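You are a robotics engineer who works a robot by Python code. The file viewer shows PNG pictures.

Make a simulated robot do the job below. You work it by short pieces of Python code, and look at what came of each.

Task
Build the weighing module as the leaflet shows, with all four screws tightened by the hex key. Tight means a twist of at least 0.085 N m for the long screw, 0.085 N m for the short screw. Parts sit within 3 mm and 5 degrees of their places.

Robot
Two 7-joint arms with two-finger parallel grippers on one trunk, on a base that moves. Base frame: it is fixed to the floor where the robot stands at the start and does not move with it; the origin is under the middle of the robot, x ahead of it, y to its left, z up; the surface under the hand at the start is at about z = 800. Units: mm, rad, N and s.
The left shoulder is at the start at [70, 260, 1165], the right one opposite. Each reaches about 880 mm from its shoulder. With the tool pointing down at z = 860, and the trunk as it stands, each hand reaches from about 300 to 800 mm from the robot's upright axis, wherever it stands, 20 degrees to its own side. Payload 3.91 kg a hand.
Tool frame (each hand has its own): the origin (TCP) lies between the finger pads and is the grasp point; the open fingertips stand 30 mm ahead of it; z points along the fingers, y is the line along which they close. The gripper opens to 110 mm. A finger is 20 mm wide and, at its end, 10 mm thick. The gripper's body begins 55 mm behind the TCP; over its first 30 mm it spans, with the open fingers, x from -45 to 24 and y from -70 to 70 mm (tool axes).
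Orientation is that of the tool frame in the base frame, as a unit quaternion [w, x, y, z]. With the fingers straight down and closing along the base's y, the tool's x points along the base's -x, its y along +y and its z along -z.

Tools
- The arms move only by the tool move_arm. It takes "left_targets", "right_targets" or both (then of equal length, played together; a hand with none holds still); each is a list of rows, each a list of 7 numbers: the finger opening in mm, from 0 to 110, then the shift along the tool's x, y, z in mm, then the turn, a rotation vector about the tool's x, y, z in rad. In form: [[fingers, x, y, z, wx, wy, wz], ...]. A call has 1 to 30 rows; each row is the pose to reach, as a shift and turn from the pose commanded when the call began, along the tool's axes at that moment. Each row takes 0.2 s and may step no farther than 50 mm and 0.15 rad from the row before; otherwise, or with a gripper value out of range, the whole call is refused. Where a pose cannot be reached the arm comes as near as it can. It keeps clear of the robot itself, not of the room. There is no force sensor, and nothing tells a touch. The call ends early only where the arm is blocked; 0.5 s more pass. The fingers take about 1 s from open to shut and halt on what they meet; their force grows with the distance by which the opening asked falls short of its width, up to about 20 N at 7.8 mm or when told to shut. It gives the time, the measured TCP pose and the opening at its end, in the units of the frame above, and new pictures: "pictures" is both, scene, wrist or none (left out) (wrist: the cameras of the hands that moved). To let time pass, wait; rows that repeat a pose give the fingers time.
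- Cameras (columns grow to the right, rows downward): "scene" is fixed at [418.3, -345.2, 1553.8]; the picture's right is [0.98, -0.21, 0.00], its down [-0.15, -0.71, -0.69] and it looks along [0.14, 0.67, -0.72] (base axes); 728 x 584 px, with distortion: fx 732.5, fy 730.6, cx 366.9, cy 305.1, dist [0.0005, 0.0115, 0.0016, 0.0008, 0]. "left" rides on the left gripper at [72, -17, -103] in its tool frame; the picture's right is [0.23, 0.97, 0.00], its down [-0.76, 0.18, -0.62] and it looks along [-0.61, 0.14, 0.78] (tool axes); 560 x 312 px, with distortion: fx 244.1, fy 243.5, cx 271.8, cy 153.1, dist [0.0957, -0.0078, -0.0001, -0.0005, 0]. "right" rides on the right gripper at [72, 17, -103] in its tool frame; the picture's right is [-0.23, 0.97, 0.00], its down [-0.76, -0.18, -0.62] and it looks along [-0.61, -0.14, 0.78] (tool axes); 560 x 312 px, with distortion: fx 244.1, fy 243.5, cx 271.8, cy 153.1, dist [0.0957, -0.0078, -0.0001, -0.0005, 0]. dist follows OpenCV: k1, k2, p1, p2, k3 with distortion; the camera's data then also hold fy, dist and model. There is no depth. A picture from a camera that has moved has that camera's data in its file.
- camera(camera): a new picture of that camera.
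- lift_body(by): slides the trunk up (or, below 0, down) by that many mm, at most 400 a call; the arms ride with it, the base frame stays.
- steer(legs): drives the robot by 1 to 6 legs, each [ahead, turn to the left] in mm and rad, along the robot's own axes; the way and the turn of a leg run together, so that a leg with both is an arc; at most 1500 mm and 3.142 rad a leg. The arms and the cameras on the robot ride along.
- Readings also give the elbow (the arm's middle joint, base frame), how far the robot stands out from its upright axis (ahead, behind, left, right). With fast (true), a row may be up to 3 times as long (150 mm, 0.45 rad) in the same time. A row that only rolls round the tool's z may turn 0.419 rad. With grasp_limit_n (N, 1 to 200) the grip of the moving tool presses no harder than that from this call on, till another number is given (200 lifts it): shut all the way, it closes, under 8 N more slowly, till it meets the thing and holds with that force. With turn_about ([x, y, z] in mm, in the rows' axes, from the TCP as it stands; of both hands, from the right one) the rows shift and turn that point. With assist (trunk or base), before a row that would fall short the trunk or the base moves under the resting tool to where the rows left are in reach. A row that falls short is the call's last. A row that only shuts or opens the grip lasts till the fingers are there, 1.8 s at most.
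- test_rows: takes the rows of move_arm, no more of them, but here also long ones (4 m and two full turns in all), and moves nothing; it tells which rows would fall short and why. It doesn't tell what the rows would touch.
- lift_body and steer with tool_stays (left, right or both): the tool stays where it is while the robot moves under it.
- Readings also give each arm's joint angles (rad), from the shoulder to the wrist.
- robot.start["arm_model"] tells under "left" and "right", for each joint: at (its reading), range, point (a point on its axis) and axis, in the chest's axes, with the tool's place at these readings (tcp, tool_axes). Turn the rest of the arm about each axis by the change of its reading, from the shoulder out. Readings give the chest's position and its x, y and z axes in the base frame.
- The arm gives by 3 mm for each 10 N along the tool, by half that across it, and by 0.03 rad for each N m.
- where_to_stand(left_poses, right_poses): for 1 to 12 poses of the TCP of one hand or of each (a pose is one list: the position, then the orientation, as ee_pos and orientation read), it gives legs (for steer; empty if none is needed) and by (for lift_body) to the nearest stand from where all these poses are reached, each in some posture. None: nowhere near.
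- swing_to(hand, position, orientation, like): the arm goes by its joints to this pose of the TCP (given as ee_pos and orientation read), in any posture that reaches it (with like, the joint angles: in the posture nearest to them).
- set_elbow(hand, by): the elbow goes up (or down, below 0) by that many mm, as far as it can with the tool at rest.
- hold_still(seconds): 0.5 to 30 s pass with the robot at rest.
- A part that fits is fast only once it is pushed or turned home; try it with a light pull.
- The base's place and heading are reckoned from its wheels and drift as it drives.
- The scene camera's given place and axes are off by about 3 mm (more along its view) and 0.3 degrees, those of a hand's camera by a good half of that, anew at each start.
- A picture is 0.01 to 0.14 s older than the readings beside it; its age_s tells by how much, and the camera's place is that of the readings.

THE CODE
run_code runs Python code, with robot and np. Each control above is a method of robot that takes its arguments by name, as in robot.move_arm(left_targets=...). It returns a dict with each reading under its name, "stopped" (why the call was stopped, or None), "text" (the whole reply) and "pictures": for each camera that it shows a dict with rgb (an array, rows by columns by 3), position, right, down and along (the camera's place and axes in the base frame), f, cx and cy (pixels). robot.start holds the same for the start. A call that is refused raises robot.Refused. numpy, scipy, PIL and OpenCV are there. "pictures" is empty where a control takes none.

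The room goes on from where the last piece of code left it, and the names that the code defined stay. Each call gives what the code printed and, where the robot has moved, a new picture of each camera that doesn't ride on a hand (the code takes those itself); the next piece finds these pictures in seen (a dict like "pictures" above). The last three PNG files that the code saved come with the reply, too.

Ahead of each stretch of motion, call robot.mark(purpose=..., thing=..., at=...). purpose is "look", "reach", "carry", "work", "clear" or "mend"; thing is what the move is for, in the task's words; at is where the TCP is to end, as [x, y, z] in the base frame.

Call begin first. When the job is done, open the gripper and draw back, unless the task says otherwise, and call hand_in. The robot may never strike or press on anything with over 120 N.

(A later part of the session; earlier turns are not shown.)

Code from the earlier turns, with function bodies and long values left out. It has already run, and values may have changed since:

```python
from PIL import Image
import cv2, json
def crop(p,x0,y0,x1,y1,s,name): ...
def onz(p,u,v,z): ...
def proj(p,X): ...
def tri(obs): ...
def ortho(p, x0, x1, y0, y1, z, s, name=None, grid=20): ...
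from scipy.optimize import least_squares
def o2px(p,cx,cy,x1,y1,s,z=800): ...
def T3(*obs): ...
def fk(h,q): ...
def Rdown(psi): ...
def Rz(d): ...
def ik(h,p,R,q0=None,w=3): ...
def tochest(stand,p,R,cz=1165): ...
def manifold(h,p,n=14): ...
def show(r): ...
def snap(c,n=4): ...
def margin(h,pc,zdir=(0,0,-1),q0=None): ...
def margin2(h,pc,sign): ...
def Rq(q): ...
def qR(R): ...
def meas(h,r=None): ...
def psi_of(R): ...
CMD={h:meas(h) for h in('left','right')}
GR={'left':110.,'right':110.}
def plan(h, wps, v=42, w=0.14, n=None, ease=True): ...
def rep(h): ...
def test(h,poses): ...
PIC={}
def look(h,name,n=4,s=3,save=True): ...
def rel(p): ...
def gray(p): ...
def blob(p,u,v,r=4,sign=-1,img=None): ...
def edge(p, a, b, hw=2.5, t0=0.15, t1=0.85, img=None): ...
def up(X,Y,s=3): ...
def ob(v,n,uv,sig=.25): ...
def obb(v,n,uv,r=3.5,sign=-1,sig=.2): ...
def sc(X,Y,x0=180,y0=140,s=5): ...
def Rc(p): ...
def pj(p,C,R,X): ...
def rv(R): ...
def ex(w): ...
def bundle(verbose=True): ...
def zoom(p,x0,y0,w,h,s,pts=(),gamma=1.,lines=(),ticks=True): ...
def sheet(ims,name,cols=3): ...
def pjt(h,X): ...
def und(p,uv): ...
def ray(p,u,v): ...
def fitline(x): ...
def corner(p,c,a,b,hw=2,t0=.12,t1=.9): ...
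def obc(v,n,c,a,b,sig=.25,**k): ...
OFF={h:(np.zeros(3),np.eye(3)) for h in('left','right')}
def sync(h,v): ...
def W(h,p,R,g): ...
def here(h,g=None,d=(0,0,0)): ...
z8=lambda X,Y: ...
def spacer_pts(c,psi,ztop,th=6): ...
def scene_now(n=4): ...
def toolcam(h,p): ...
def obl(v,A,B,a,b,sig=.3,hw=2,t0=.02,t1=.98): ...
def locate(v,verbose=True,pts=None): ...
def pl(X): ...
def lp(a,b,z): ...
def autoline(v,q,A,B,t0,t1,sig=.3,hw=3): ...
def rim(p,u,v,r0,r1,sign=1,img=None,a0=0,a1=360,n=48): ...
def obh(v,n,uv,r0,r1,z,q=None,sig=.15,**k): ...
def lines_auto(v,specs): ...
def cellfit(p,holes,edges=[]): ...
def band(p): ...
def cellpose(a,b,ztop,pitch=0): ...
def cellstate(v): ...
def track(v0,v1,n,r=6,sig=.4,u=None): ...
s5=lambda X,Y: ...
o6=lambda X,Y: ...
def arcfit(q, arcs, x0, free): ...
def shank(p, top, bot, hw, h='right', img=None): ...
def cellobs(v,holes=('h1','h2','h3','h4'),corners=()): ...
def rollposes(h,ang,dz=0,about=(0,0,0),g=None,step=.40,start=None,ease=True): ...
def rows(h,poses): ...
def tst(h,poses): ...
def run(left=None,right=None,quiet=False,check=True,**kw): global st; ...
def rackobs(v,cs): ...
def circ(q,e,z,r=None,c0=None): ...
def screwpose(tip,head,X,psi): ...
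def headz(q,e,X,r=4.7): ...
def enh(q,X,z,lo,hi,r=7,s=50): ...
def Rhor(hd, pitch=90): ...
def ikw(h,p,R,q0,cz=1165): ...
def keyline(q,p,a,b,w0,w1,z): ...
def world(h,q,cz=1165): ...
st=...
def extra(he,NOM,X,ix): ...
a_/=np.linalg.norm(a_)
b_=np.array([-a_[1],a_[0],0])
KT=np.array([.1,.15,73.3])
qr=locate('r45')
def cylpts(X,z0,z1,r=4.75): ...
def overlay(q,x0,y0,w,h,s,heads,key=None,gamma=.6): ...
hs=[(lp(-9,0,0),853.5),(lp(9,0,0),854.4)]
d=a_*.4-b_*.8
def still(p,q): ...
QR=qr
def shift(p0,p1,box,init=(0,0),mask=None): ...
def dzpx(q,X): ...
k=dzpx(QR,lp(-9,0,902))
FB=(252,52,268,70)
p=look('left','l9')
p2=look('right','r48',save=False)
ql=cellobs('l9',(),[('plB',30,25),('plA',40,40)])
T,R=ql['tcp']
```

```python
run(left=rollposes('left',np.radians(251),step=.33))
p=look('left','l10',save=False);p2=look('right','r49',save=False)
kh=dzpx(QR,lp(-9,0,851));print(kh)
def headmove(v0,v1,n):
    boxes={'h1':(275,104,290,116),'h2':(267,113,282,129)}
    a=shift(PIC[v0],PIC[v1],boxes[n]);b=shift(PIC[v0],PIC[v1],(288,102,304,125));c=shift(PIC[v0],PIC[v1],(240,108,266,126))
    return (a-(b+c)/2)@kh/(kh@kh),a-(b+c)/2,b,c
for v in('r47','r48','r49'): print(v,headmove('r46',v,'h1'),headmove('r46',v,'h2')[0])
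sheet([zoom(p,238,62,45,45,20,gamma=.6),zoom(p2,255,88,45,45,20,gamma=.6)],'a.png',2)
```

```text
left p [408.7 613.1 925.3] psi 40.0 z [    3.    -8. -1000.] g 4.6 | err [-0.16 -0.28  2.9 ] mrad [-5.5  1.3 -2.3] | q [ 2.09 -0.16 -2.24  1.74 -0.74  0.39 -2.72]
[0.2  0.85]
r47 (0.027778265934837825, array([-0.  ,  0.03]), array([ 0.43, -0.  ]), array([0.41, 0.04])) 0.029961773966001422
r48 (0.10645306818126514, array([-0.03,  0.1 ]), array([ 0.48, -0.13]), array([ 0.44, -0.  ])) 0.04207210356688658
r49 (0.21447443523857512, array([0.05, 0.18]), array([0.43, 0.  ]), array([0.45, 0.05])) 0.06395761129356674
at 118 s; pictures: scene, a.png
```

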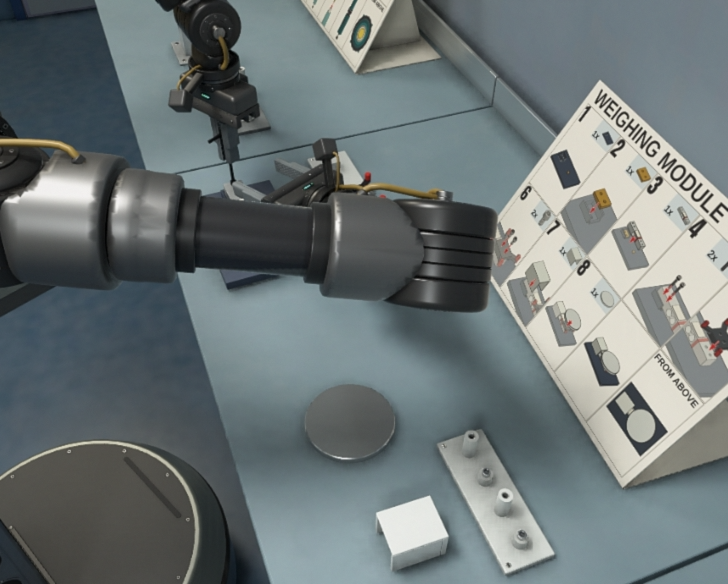

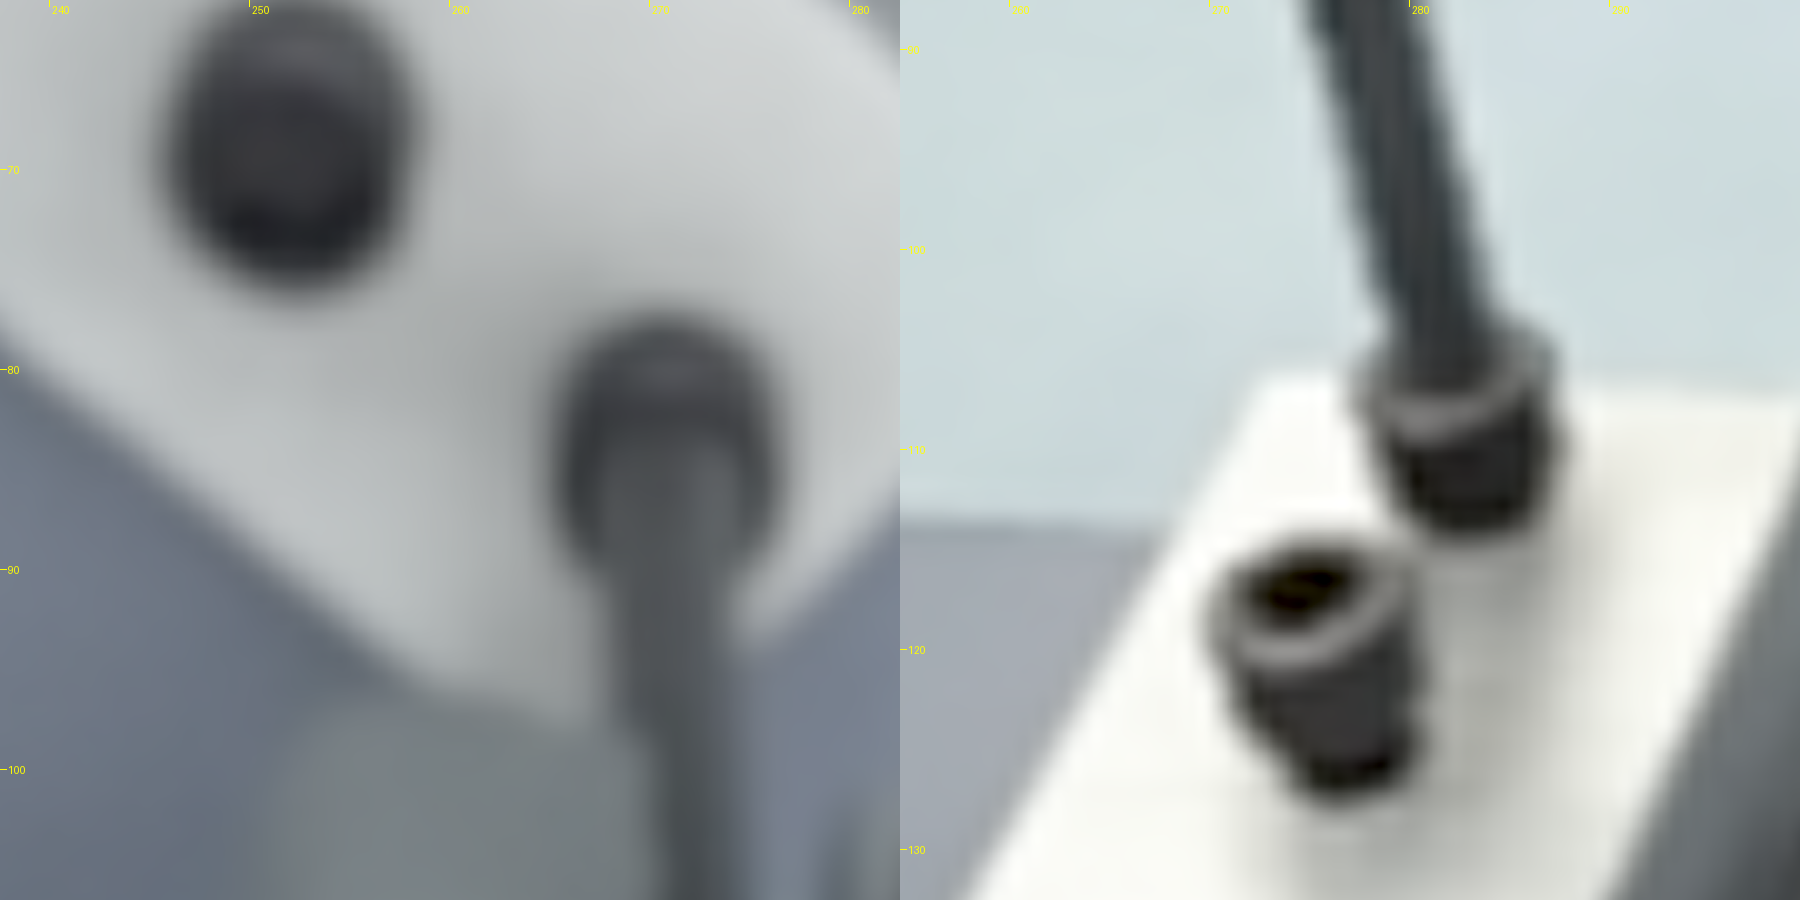

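```python
rep('left');rep('right');print(CMD['left'][0],OFF['left'][0],GR)
look('left','l11',n=8);look('right','r50',n=8,save=False)
print([k for k in PIC.keys()])
ims=[zoom(PIC[v],255,80,55,60,10,gamma=.6) for v in ('r45','r46','r48','r50')]
sheet(ims,'a.png',4)
Image.fromarray(PIC['r50']['rgb']).resize((560*3,312*3),Image.BICUBIC).save('r50.png')
```

```text
left p [408.7 613.1 925.3] psi 40.0 z [    3.    -8. -1000.] g 4.6 | err [-0.16 -0.28  2.9 ] mrad [-5.5  1.3 -2.3] | q [ 2.09 -0.16 -2.24  1.74 -0.74  0.39 -2.72]
right p [462.9 532.9 902.8] psi -55.0 z [-563.  815. -138.] g 69.8 | err [2.53 1.96 1.92] mrad [ 1.2  2.9 -6. ] | q [ 1.41  0.82 -2.18  1.85  0.33  0.53 -2.  ]
[408.86 613.38 922.4 ] [ 0.3 -1.5 -1. ] {'left': 0.0, 'right': 69.99999999996052}
['r1', 'l1', 'r2', 's1', 'r0', 'l0', 'r3', 'r4', 'r5', 'r6', 's2', 'r7', 'r8', 'r9', 'r10', 'r11', 'r12', 'r13', 'r14', 'r15', 'r16', 'r17', 'r18', 'r19', 'r20', 'r21', 'r22', 'r23', 'r24', 'r25', 'r26', 'r27', 'r28', 'r29', 'r30', 'r31', 'r32', 'r33', 'r34', 'r35', 'r36', 'r37', 'r38', 'r39', 'r40', 'l2', 'r41', 'r42', 'l3', 'l4', 'r43', 'l5', 'r44', 'l6', 'r45', 'l7', 'r46', 'l8', 'r47', 'l9', 'r48', 'l10', 'r49', 'l11', 'r50']
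at 118 s; pictures: l11.png, r50.png
```

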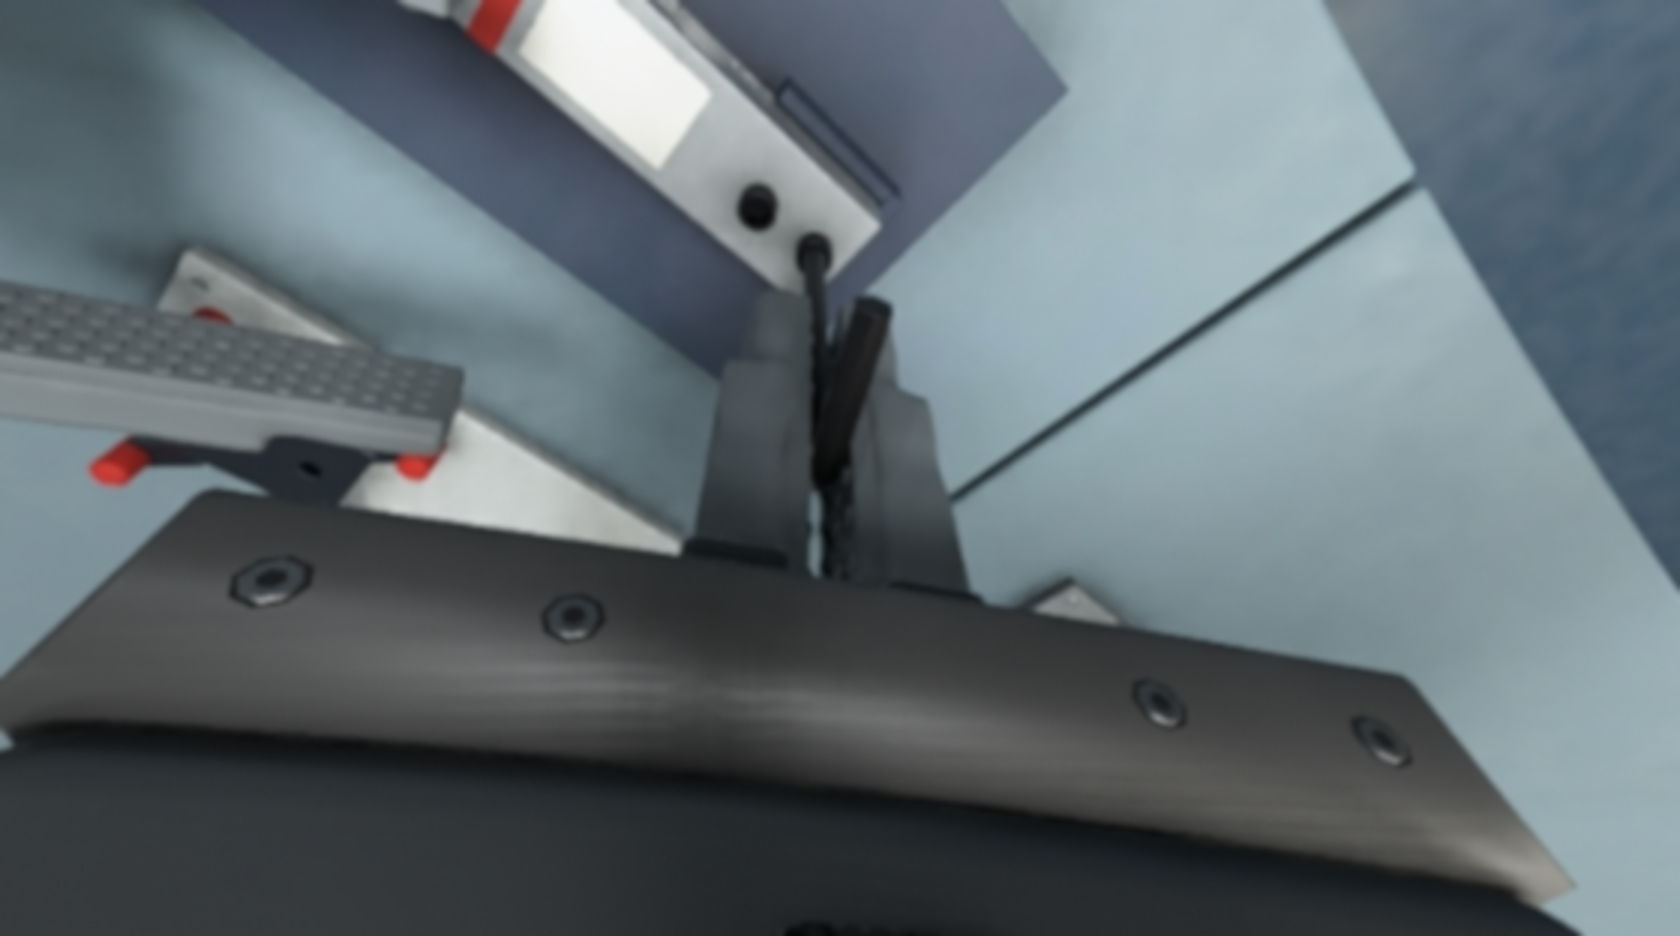

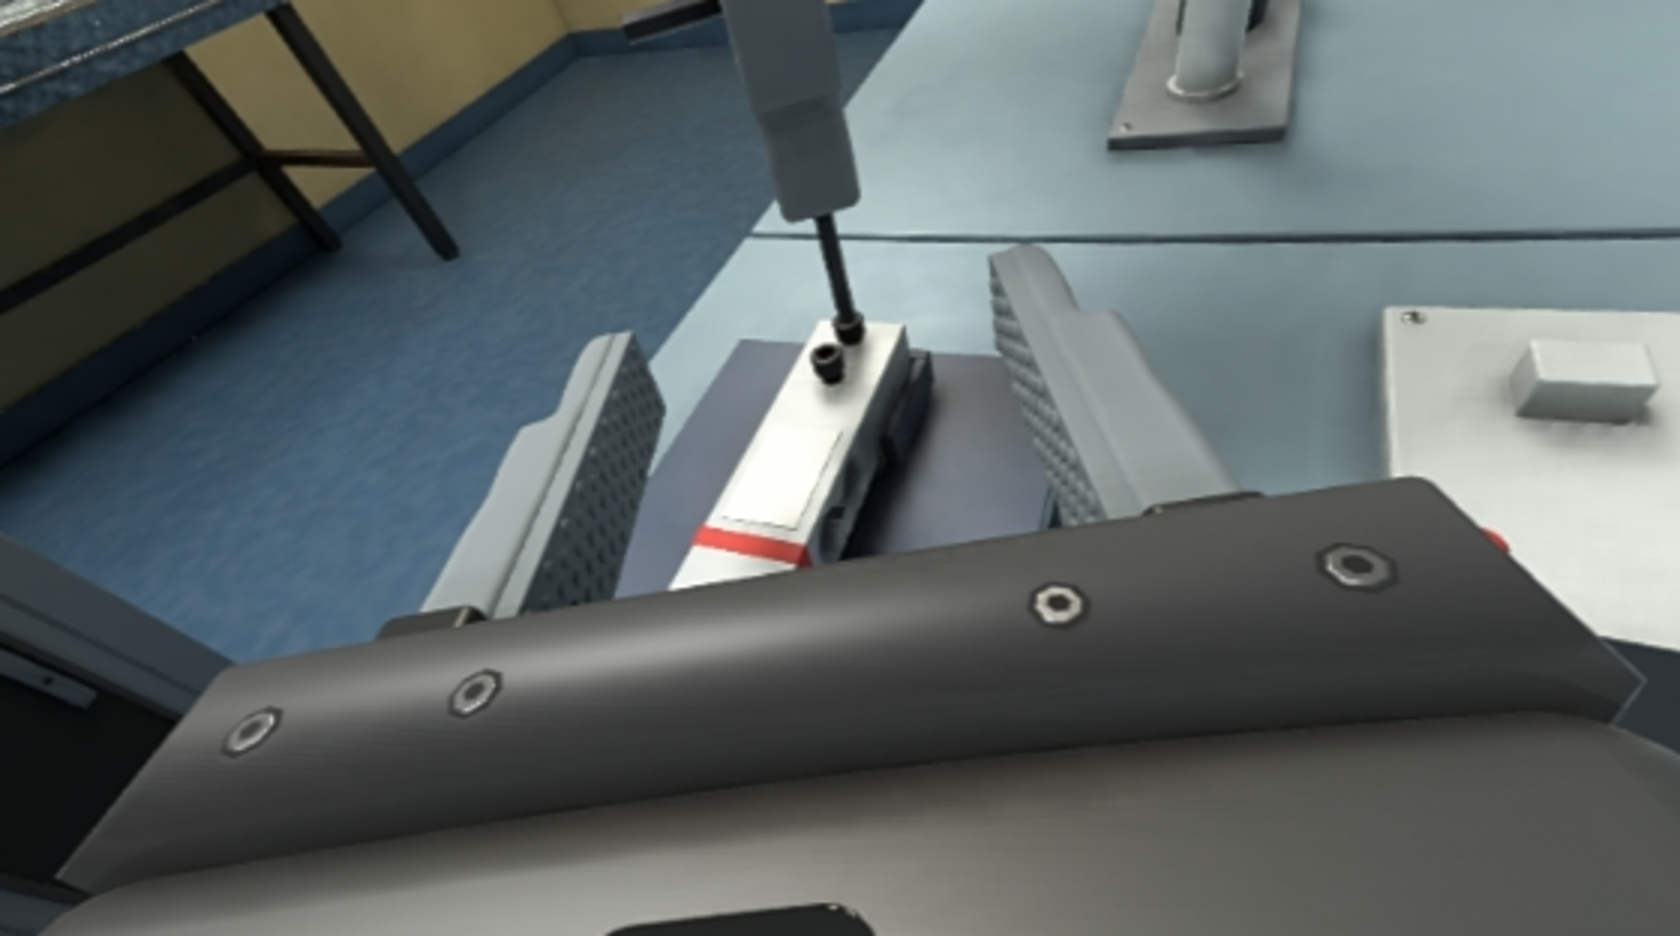

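```python
ims=[zoom(PIC[v],262,90,36,44,11,gamma=.5) for v in ('r45','r46','r48','r50')]
sheet(ims,'cmp_h1_a.png',4)
for v0 in ('r46','r48'):
  for box in [(276,103,289,109),(275,104,280,110),(284,103,290,109)]:
    print(v0,box,shift(PIC[v0],PIC['r50'],box))
  print('ref',shift(PIC[v0],PIC['r50'],(288,102,304,125)),shift(PIC[v0],PIC['r50'],(267,113,282,129)))
```

```text
r46 (276, 103, 289, 109) [0.59 0.68]
r46 (275, 104, 280, 110) [0.56 0.77]
r46 (284, 103, 290, 109) [0.51 0.55]
ref [0.43 0.01] [0.42 0.09]
r48 (276, 103, 289, 109) [0.13 0.57]
r48 (275, 104, 280, 110) [0.04 0.71]
r48 (284, 103, 290, 109) [0.01 0.41]
ref [-0.04  0.14] [-0.07  0.12]
at 118 s; pictures: cmp_h1_a.png
```

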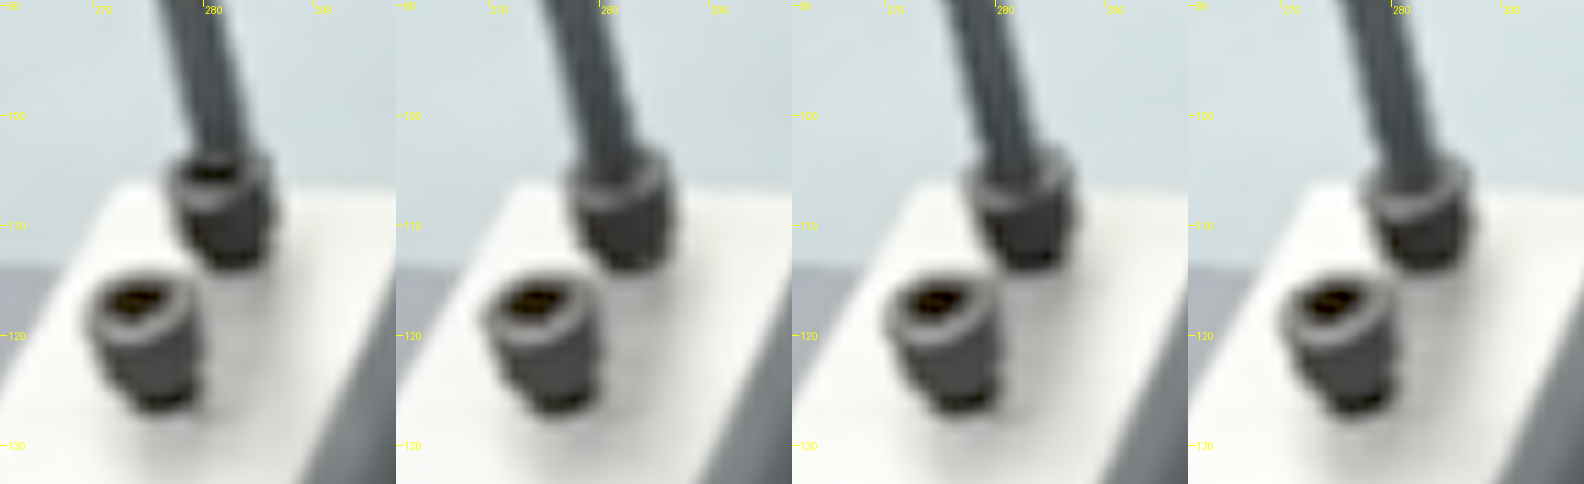

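```python
RIMBOX={'h1':(275,103,289,109),'h2':(267,113,281,120)}
def rimdrop(v0,v1,n,guess=0):
    ref=(shift(PIC[v0],PIC[v1],(288,102,304,125))+shift(PIC[v0],PIC[v1],(240,108,266,126)))/2
    a=shift(PIC[v0],PIC[v1],RIMBOX[n],init=ref+kh*guess)
    return round(float((a-ref)@kh/(kh@kh)),2),np.round(a-ref,2),np.round(ref,2)
print(rimdrop('r46','r50','h1',.7))
def rewind(h,deg,lift=6.5,extra=0.):
    up_=here(h,d=(0,0,lift))
    ps=[up_]+rollposes(h,-np.radians(deg),start=up_)
    e=ps[-1]
    ps+=[(e[0]-[0,0,lift*.6],e[1],e[2]),(e[0]-[0,0,lift+extra],e[1],e[2])]
    return ps
robot.mark(purpose='work',thing='long screw',at=[408.7,613.1,925.0])
run(left=rewind('left',303,extra=.6))
look('left','l12',save=False);look('right','r51',save=False)
sheet([zoom(PIC[v],255,55,50,75,7,gamma=.5) for v in ('r46','r50','r51')],'cmp51.png',3)
print(rimdrop('r46','r51','h1',.7))
```

```text
(0.75, array([0.14, 0.64]), array([0.44, 0.03]))
left p [408.8 613.  925.3] psi -16.9 z [    1.    -4. -1000.] g 4.6 | err [-0.06 -0.38  3.5 ] mrad [-2.3  2.6 -0.4] | q [ 1.85 -0.05 -1.88  1.68 -1.21  0.25  2.4 ]
(0.56, array([0.15, 0.47]), array([ 0.16, -0.25]))
at 122 s; pictures: scene, cmp51.png
```

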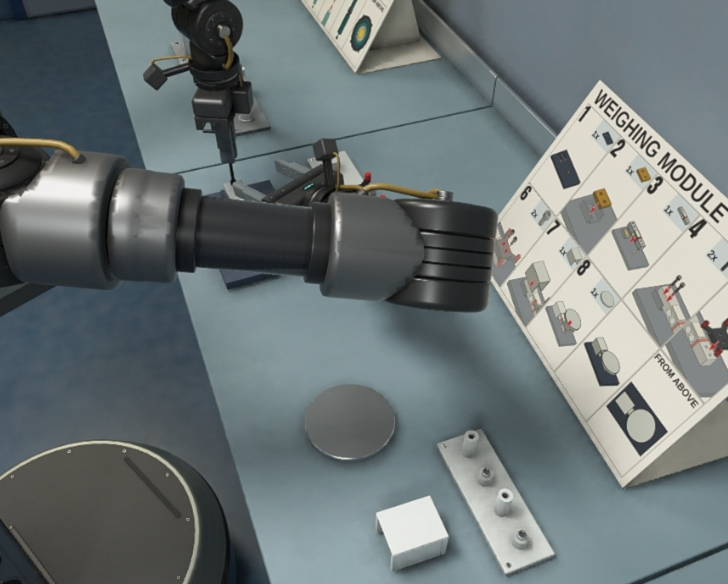

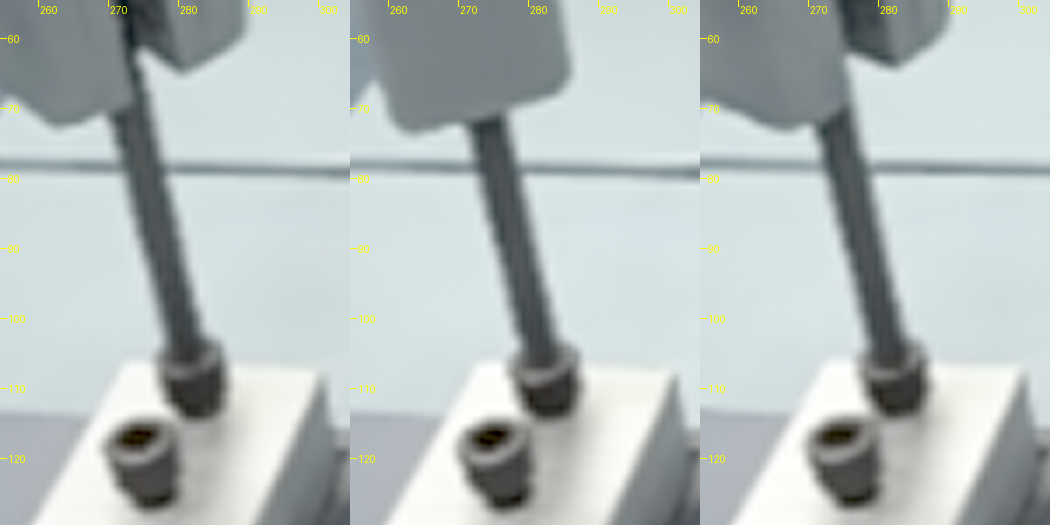

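```python
for l_,r_ in (('l6','r45'),('l7','r46'),('l8','r47'),('l9','r48'),('l10','r49'),('l11','r50'),('l12','r51')):
    T,R=PIC[l_]['tcp'];print(l_,r_,T,'psi %.1f'%psi_of(R),'tip',T+R@KT,PIC[l_]['g'])
def fingerlines(T,R,g=4.6):
    out=[]
    for s in(1,-1):
        c=np.array([[-10,s*g/2,31.4],[10,s*g/2,31.4],[10,s*(g/2+10),31.4],[-10,s*(g/2+10),31.4],[-10,s*g/2,31.4]])
        out.append(T+c@R.T)
    out.append(T+np.array([[0,0,31.4],KT])@R.T)
    return out
ims=[]
for l_,r_ in (('l6','r45'),('l7','r46'),('l9','r48'),('l11','r50'),('l12','r51')):
    T,R=PIC[l_]['tcp'];q=still(PIC[r_],QR)
    ims.append(zoom(q,250,50,46,70,7,gamma=.7,lines=[proj(q,c) for c in fingerlines(T,R)]))
sheet(ims,'cmp52.png',5)
```

```text
l6 r45 [409.7 613.5 932.8] psi -28.9 tip [410.   613.14 859.5 ] 4.6
l7 r46 [408.8 612.3 925.6] psi -28.9 tip [409.17 612.23 852.3 ] 4.6
l8 r47 [408.6 612.1 925.5] psi -29.0 tip [409.19 612.27 852.2 ] 4.6
l9 r48 [408.7 612.5 925.4] psi -69.1 tip [409.41 612.23 852.1 ] 4.6
l10 r49 [408.7 613.1 925.3] psi 40.0 tip [408.73 612.6  852.  ] 4.6
l11 r50 [408.7 613.1 925.3] psi 40.0 tip [408.73 612.6  852.  ] 4.6
l12 r51 [408.8 613.  925.3] psi -16.9 tip [408.85 612.86 852.  ] 4.6
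at 122 s; pictures: cmp52.png
```

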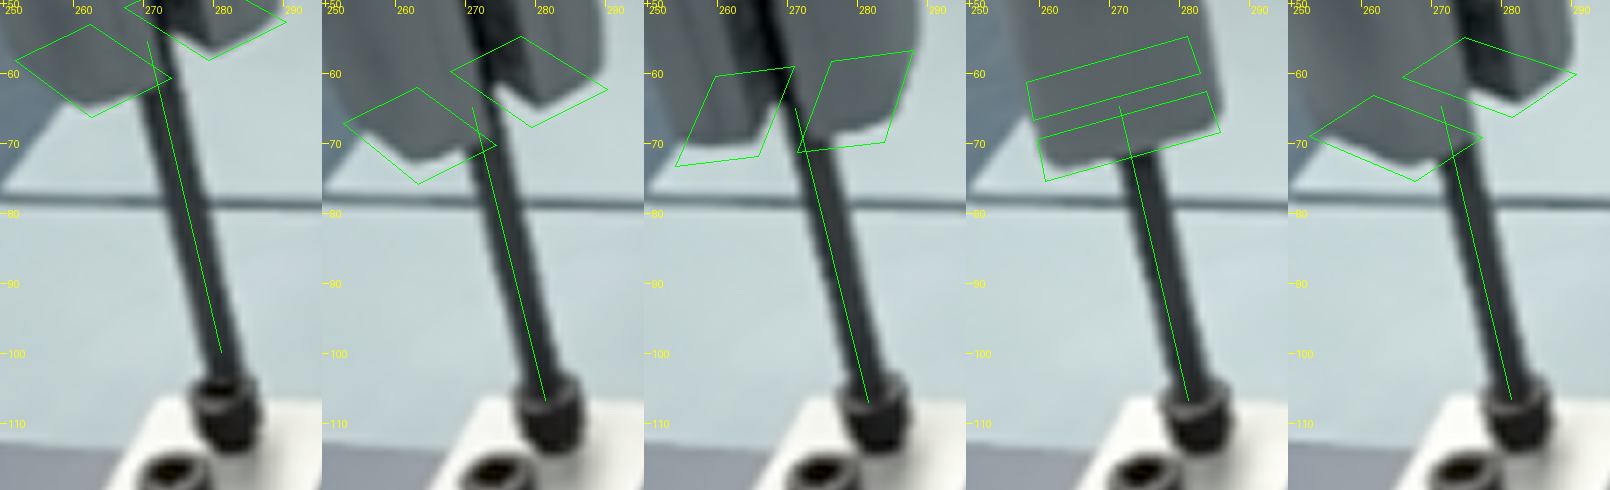

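```python
run(left=rollposes('left',np.radians(305),dz=.5,about=(KT[0],KT[1],0)))
look('left','l13',save=False);look('right','r52',save=False)
sheet([zoom(PIC[v],255,55,50,75,7,gamma=.5) for v in ('r50','r51','r52')]+[zoom(PIC['l13'],245,50,60,90,5,gamma=.6)],'cmp53.png',4)
print(rimdrop('r46','r52','h1',1.5),rimdrop('r50','r52','h1',.8))
print(shift(PIC['r50'],PIC['r52'],(256,62,288,76)))
```

```text
left p [409.1 612.6 924.2] psi 38.3 z [    7.    -8. -1000.] g 4.6 | err [ 0.12 -0.9   2.9 ] mrad [-6.2 -3.   2.9] | q [ 2.09 -0.16 -2.25  1.74 -0.73  0.39 -2.75]
(1.58, array([0.34, 1.34]), array([ 0.26, -0.22])) (0.72, array([0.18, 0.6 ]), array([-0.17, -0.25]))
[-0.01  0.47]
at 125 s; pictures: scene, cmp53.png
```

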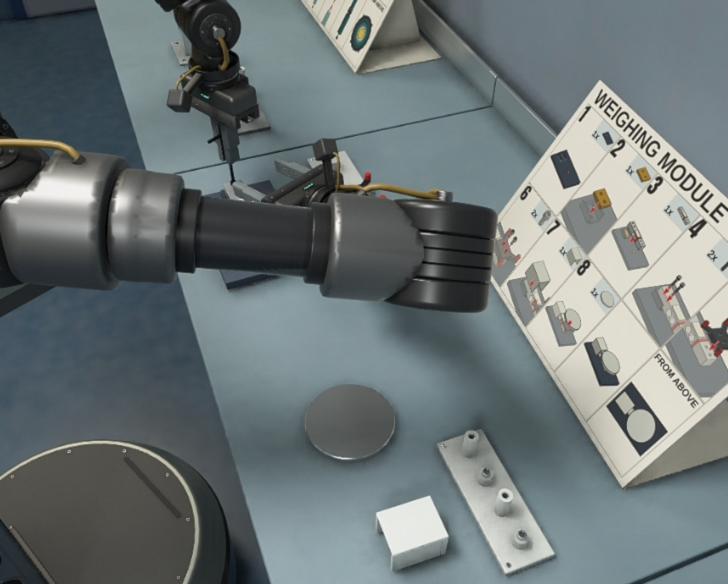

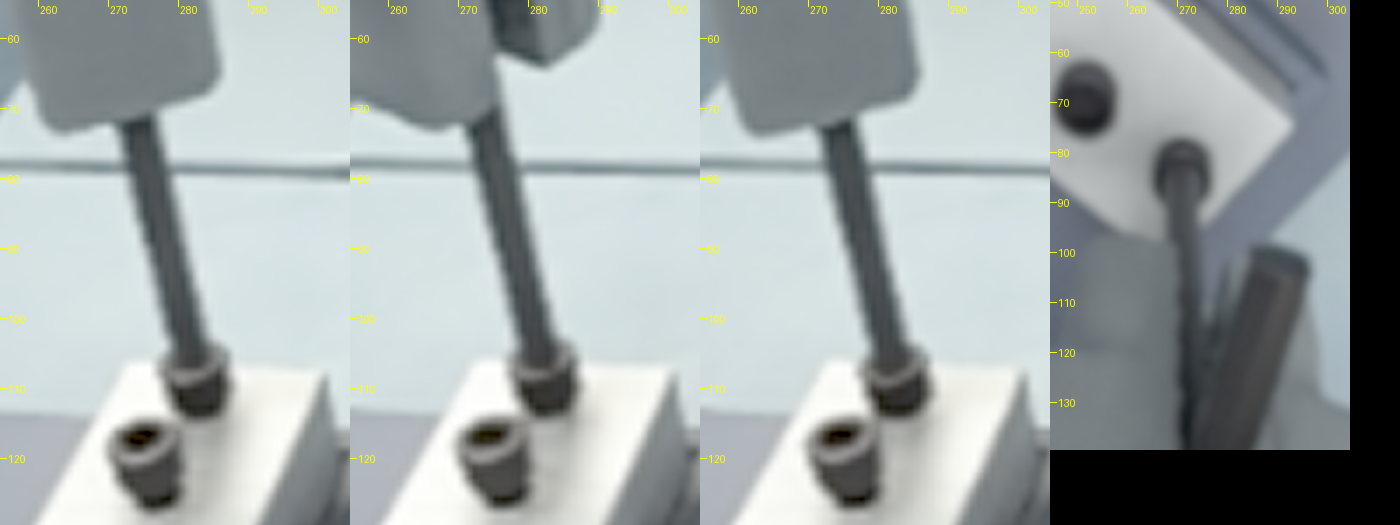

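```python
def twist(v,v0='l11'):
    return np.round(shift(PIC[v0],PIC[v],(277,110,295,130)),2)
print([ (v,twist(v)) for v in ('l7','l9','l12','l13')])
run(left=rewind('left',303,extra=.4))
look('left','l14',save=False);look('right','r53',save=False)
print(twist('l14'),shift(PIC['r51'],PIC['r53'],(254,55,290,76)),rimdrop('r46','r53','h1',1.5))
sheet([zoom(PIC[v],255,55,50,75,7,gamma=.5) for v in ('r51','r53')]+[zoom(PIC['l14'],245,50,60,90,5,gamma=.6)],'cmp54.png',4)
```

```text
[('l7', array([0.48, 1.64])), ('l9', array([-2.48,  9.2 ])), ('l12', array([-0.04,  2.44])), ('l13', array([-0.01, -0.23]))]
left p [408.7 612.4 924.2] psi -18.5 z [    8.    -1. -1000.] g 4.6 | err [-0.28 -1.1   3.3 ] mrad [ 0.7 -3.9  6.2] | q [ 1.85 -0.05 -1.88  1.68 -1.21  0.24  2.38]
[-0.24  2.67] [0.29 0.87] (1.43, array([0.37, 1.19]), array([ 0.41, -0.28]))
at 129 s; pictures: scene, cmp54.png
```

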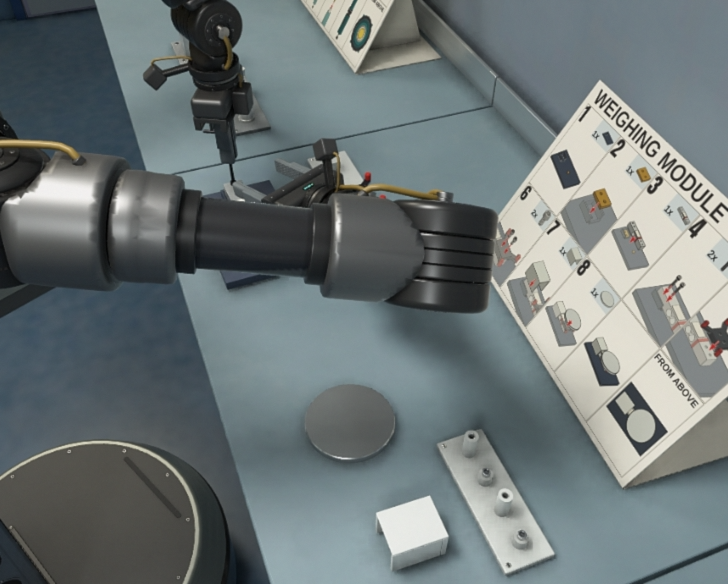

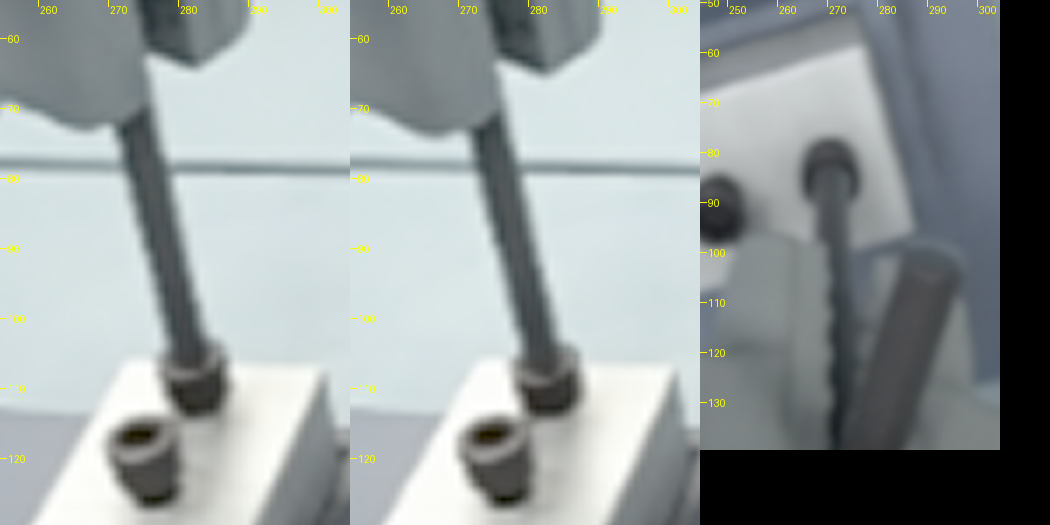

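```python
from scipy.ndimage import map_coordinates as mc
def armpos(v):
    g=gray(PIC[v]);out=[]
    c=np.array([288.3,110.]);d=np.array([-.31,.95]);n=np.array([.95,.31])
    s=np.arange(-14,14.01,.125)
    pr=np.mean([mc(g,[(c+d*t)[1]+s*n[1],(c+d*t)[0]+s*n[0]],order=3) for t in np.arange(-2,9,1.)],0)
    dd=pr[8:]-pr[:-8];ss=s[4:-4];res=[]
    for sg,m in((-1,ss<0),(1,ss>0)):
        e=dd*sg*m;w=np.clip(e-.6*e.max(),0,None)*(np.abs(ss-ss[e.argmax()])<2);res.append((w*ss).sum()/w.sum())
    return np.round(res,2)
print([(v,armpos(v)) for v in ('l6','l7','l9','l11','l12','l13','l14')])
run(left=rollposes('left',np.radians(165),dz=.3,about=(KT[0],KT[1],0)))
look('left','l15',save=False);look('right','r54',save=False)
print(armpos('l15'),rimdrop('r46','r54','h1',2.))
sheet([zoom(PIC[v],255,55,50,75,7,gamma=.5) for v in ('r53','r54')]+[zoom(PIC['l15'],245,50,60,90,5,gamma=.6)],'cmp55.png',4)
```

```text
[('l6', array([-5.59,  7.09])), ('l7', array([-5.62,  7.08])), ('l9', array([-10.26,   6.81])), ('l11', array([-10.25,   6.77])), ('l12', array([-5.83,  6.67])), ('l13', array([-10.36,   6.72])), ('l14', array([-5.86,  6.68]))]
left p [409.  612.6 923.7] psi 176.8 z [    8.    -8. -1000.] g 4.6 | err [ 0.15 -1.23  3.1 ] mrad [-6.3 -3.7 11.8] | q [ 2.06 -0.14 -2.2   1.74 -0.8   0.37 -0.36]
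[-10.19   7.08] (2.03, array([0.39, 1.73]), array([ 0.24, -0.14]))
at 131 s; pictures: scene, cmp55.png
```

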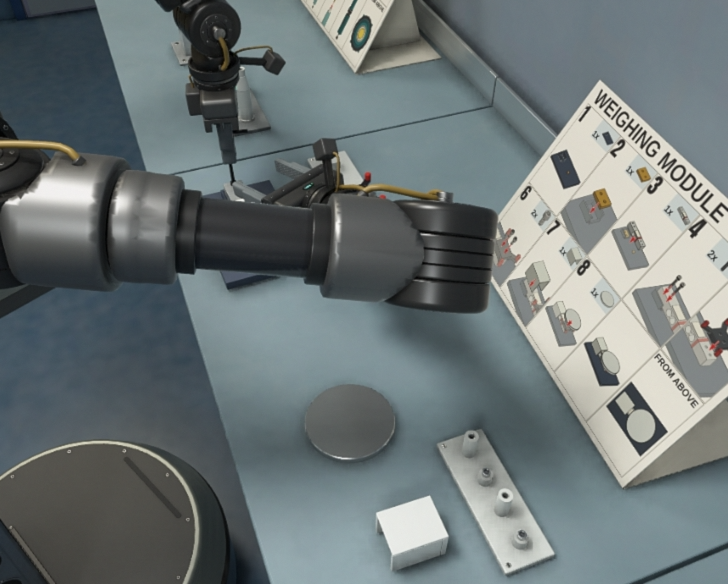

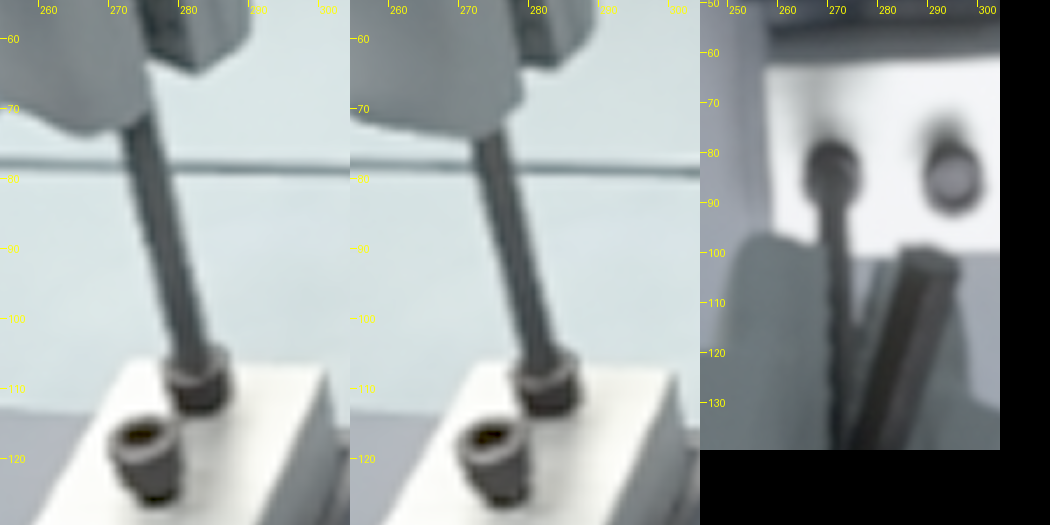

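```python
LN=[15,54]
def nxt(save=False):
    LN[0]+=1;LN[1]+=1
    look('left','l%d'%LN[0],save=False);look('right','r%d'%LN[1],save=False);return 'l%d'%LN[0],'r%d'%LN[1]
def steps(n,deg=23.5,ref='r46',nm='h1',guess=2.2,dz=.05):
    for i in range(n):
        run(left=rollposes('left',np.radians(deg),dz=dz,about=(KT[0],KT[1],0),step=.418,ease=False),quiet=True)
        l,r=nxt();T,R=meas('left');e=rv(R@CMD['left'][1].T)*1e3
        ap=armpos(l);w=st['left_gripper_width']
        print(l,r,'psi %.1f'%psi_of(R),'T',T,'e',np.round(e,1),'w',w,'arm',ap,rimdrop(ref,r,nm,guess) if ref else '','j7',st['left_joint angles'][6])
        if w>4.85 or abs(ap[1]-6.9)>1.5: print('LOAD');break
    return l,r
l,r=steps(6)
sheet([zoom(PIC[v],255,55,50,75,7,gamma=.5) for v in ('r54',r)]+[zoom(PIC[l],245,50,60,90,5,gamma=.6)],'cmp56.png',4)
```

```text
l16 r55 psi 152.7 T [409.6 612.9 923.8] e [-2.4  3.   1.6] w 4.6 arm [-10.15   6.58] (2.08, array([0.46, 1.76]), array([ 0.24, -0.34])) j7 -0.785
l17 r56 psi 129.8 T [409.3 612.5 922.7] e [-2.3 -5.  12.7] w 4.6 arm [-10.18   7.16] (2.37, array([0.49, 2.02]), array([ 0.22, -0.27])) j7 -1.183
l18 r57 psi 106.1 T [409.4 612.1 922.7] e [ 1.5 -3.2  8.5] w 4.6 arm [-10.03  11.49] (2.32, array([0.43, 1.99]), array([ 0.31, -0.16])) j7 -1.595
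LOAD
at 133 s; pictures: scene, cmp56.png
```

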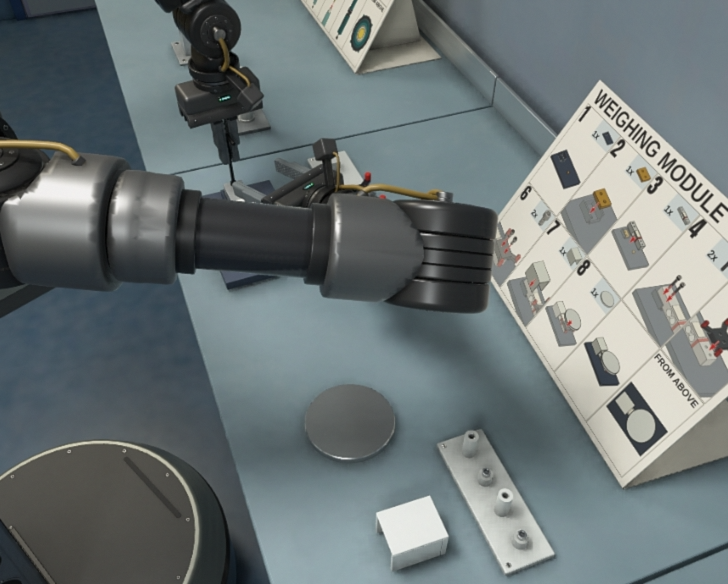

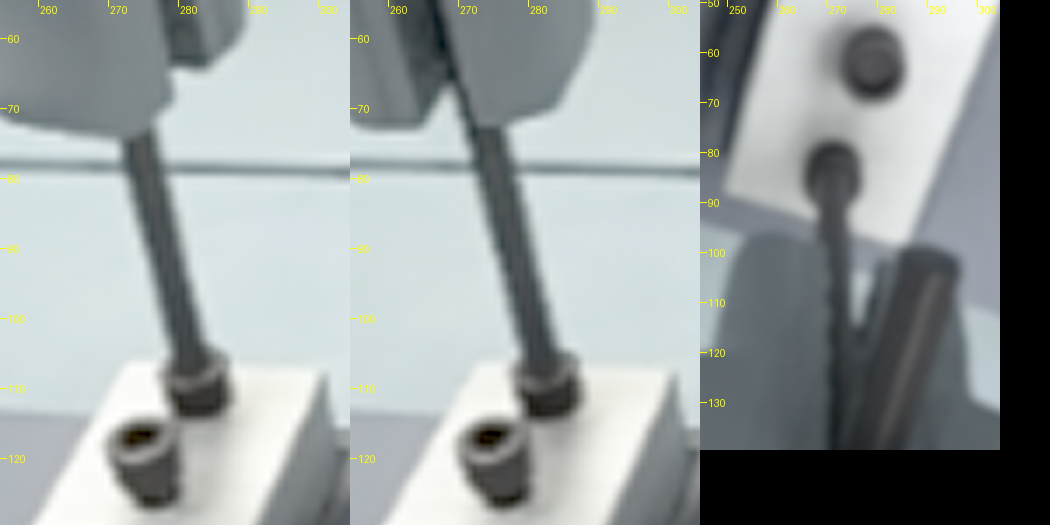

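```python
def armpos(v):
    g=gray(PIC[v])
    c=np.array([288.3,110.]);d=np.array([-.31,.95]);n=np.array([.95,.31])
    s=np.arange(-14,14.01,.125)
    pr=np.mean([mc(g,[(c+d*t)[1]+s*n[1],(c+d*t)[0]+s*n[0]],order=3) for t in np.arange(-2,9,1.)],0)
    dd=pr[8:]-pr[:-8];ss=s[4:-4];res=[]
    for sg,m in((-1,(ss<0)&(ss>-8.2)),(1,(ss>0)&(ss<9))):
        e=dd*sg*m;w=np.clip(e-.6*e.max(),0,None)*(np.abs(ss-ss[e.argmax()])<2);res.append((w*ss).sum()/w.sum())
    return np.round(res,2)
print([(v,armpos(v)) for v in ('l6','l7','l9','l11','l12','l13','l14','l15','l16','l17','l18')])
l,r=steps(3)
sheet([zoom(PIC[v],255,55,50,75,7,gamma=.5) for v in ('r54',r)]+[zoom(PIC[l],245,50,60,90,5,gamma=.6)],'cmp57.png',4)
```

```text
[('l6', array([-5.59,  7.09])), ('l7', array([-5.62,  7.08])), ('l9', array([-5.89,  6.81])), ('l11', array([-5.91,  6.77])), ('l12', array([-5.83,  6.67])), ('l13', array([-5.98,  6.72])), ('l14', array([-5.86,  6.68])), ('l15', array([-5.53,  7.08])), ('l16', array([-5.56,  6.58])), ('l17', array([-5.57,  7.16])), ('l18', array([-5.65,  8.1 ]))]
l19 r58 psi 82.6 T [409.5 612.5 922.6] e [-5.6 -2.6  8.8] w 4.6 arm [-5.87  6.79] (2.44, array([0.54, 2.07]), array([ 0.45, -0.33])) j7 -2.005
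l20 r59 psi 58.9 T [409.5 612.4 922.5] e [-1.5  2.1  5.4] w 4.6 arm [-6.02  6.61] (2.48, array([0.57, 2.09]), array([ 0.42, -0.29])) j7 -2.421
l21 r60 psi 35.5 T [409.2 612.5 922.5] e [-0.6 -1.   7.2] w 4.6 arm [-6.09  6.72] (2.3, array([0.51, 1.95]), array([ 0.37, -0.5 ])) j7 -2.801
at 135 s; pictures: scene, cmp57.png
```

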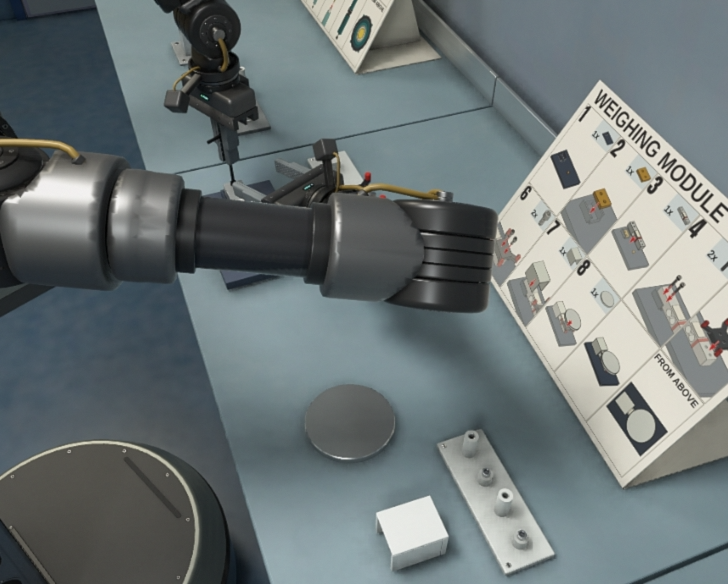

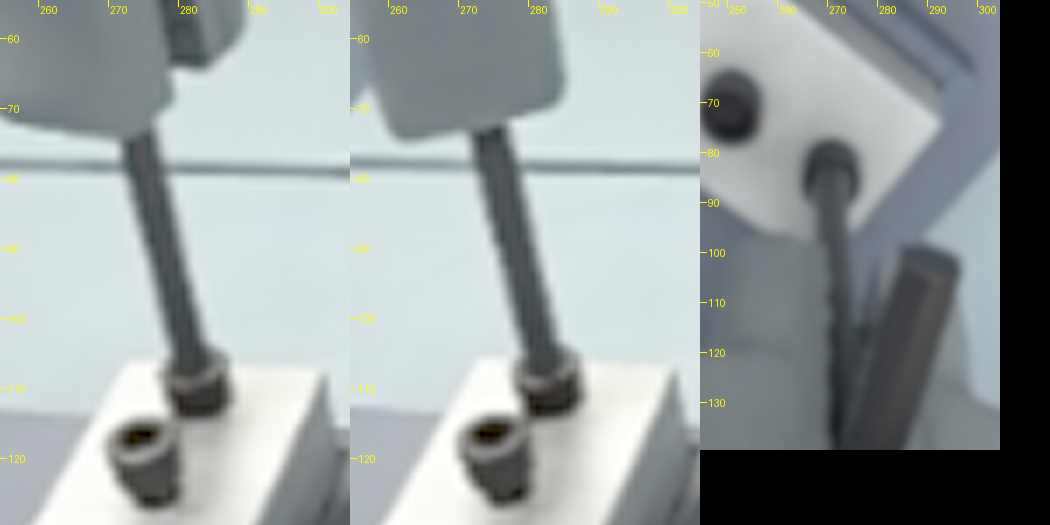

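```python
run(left=rewind('left',303,extra=.4))
l,r=nxt();print(l,r,armpos(l),shift(PIC['r53'],PIC[r],(254,55,290,76)),rimdrop('r46',r,'h1',2.4))
def steps(n,deg=23.5,ref='r46',nm='h1',guess=2.2,dz=.05):
    for i in range(n):
        run(left=rollposes('left',np.radians(deg),dz=dz,about=(KT[0],KT[1],0),step=.418,ease=False),quiet=True)
        l,r=nxt();T,R=meas('left');e=rv(R@CMD['left'][1].T)*1e3
        ap=armpos(l);w=st['left_gripper_width']
        print(l,r,'psi %.1f'%psi_of(R),'T',T,'e',np.round(e,1),'w',w,'arm',ap,rimdrop(ref,r,nm,guess) if ref else '','j7',st['left_joint angles'][6])
        if w>4.75 or ap[1]<5.9 or ap[0]<-6.8: print('LOAD');break
    return l,r
sheet([zoom(PIC[v],255,55,50,75,7,gamma=.5) for v in ('r53',r)]+[zoom(PIC[l],245,50,60,90,5,gamma=.6)],'cmp58.png',4)
```

```text
left p [409.2 612.4 922.5] psi -21.8 z [    8.     0. -1000.] g 4.6 | err [ 0.1  -1.21  2.6 ] mrad [ 2.4 -4.2  1.7] | q [ 1.84 -0.05 -1.88  1.68 -1.22  0.23  2.32]
l22 r61 [-5.95  6.66] [-0.05  1.23] (2.32, array([0.49, 1.98]), array([ 0.22, -0.2 ]))
at 139 s; pictures: scene, cmp58.png
```

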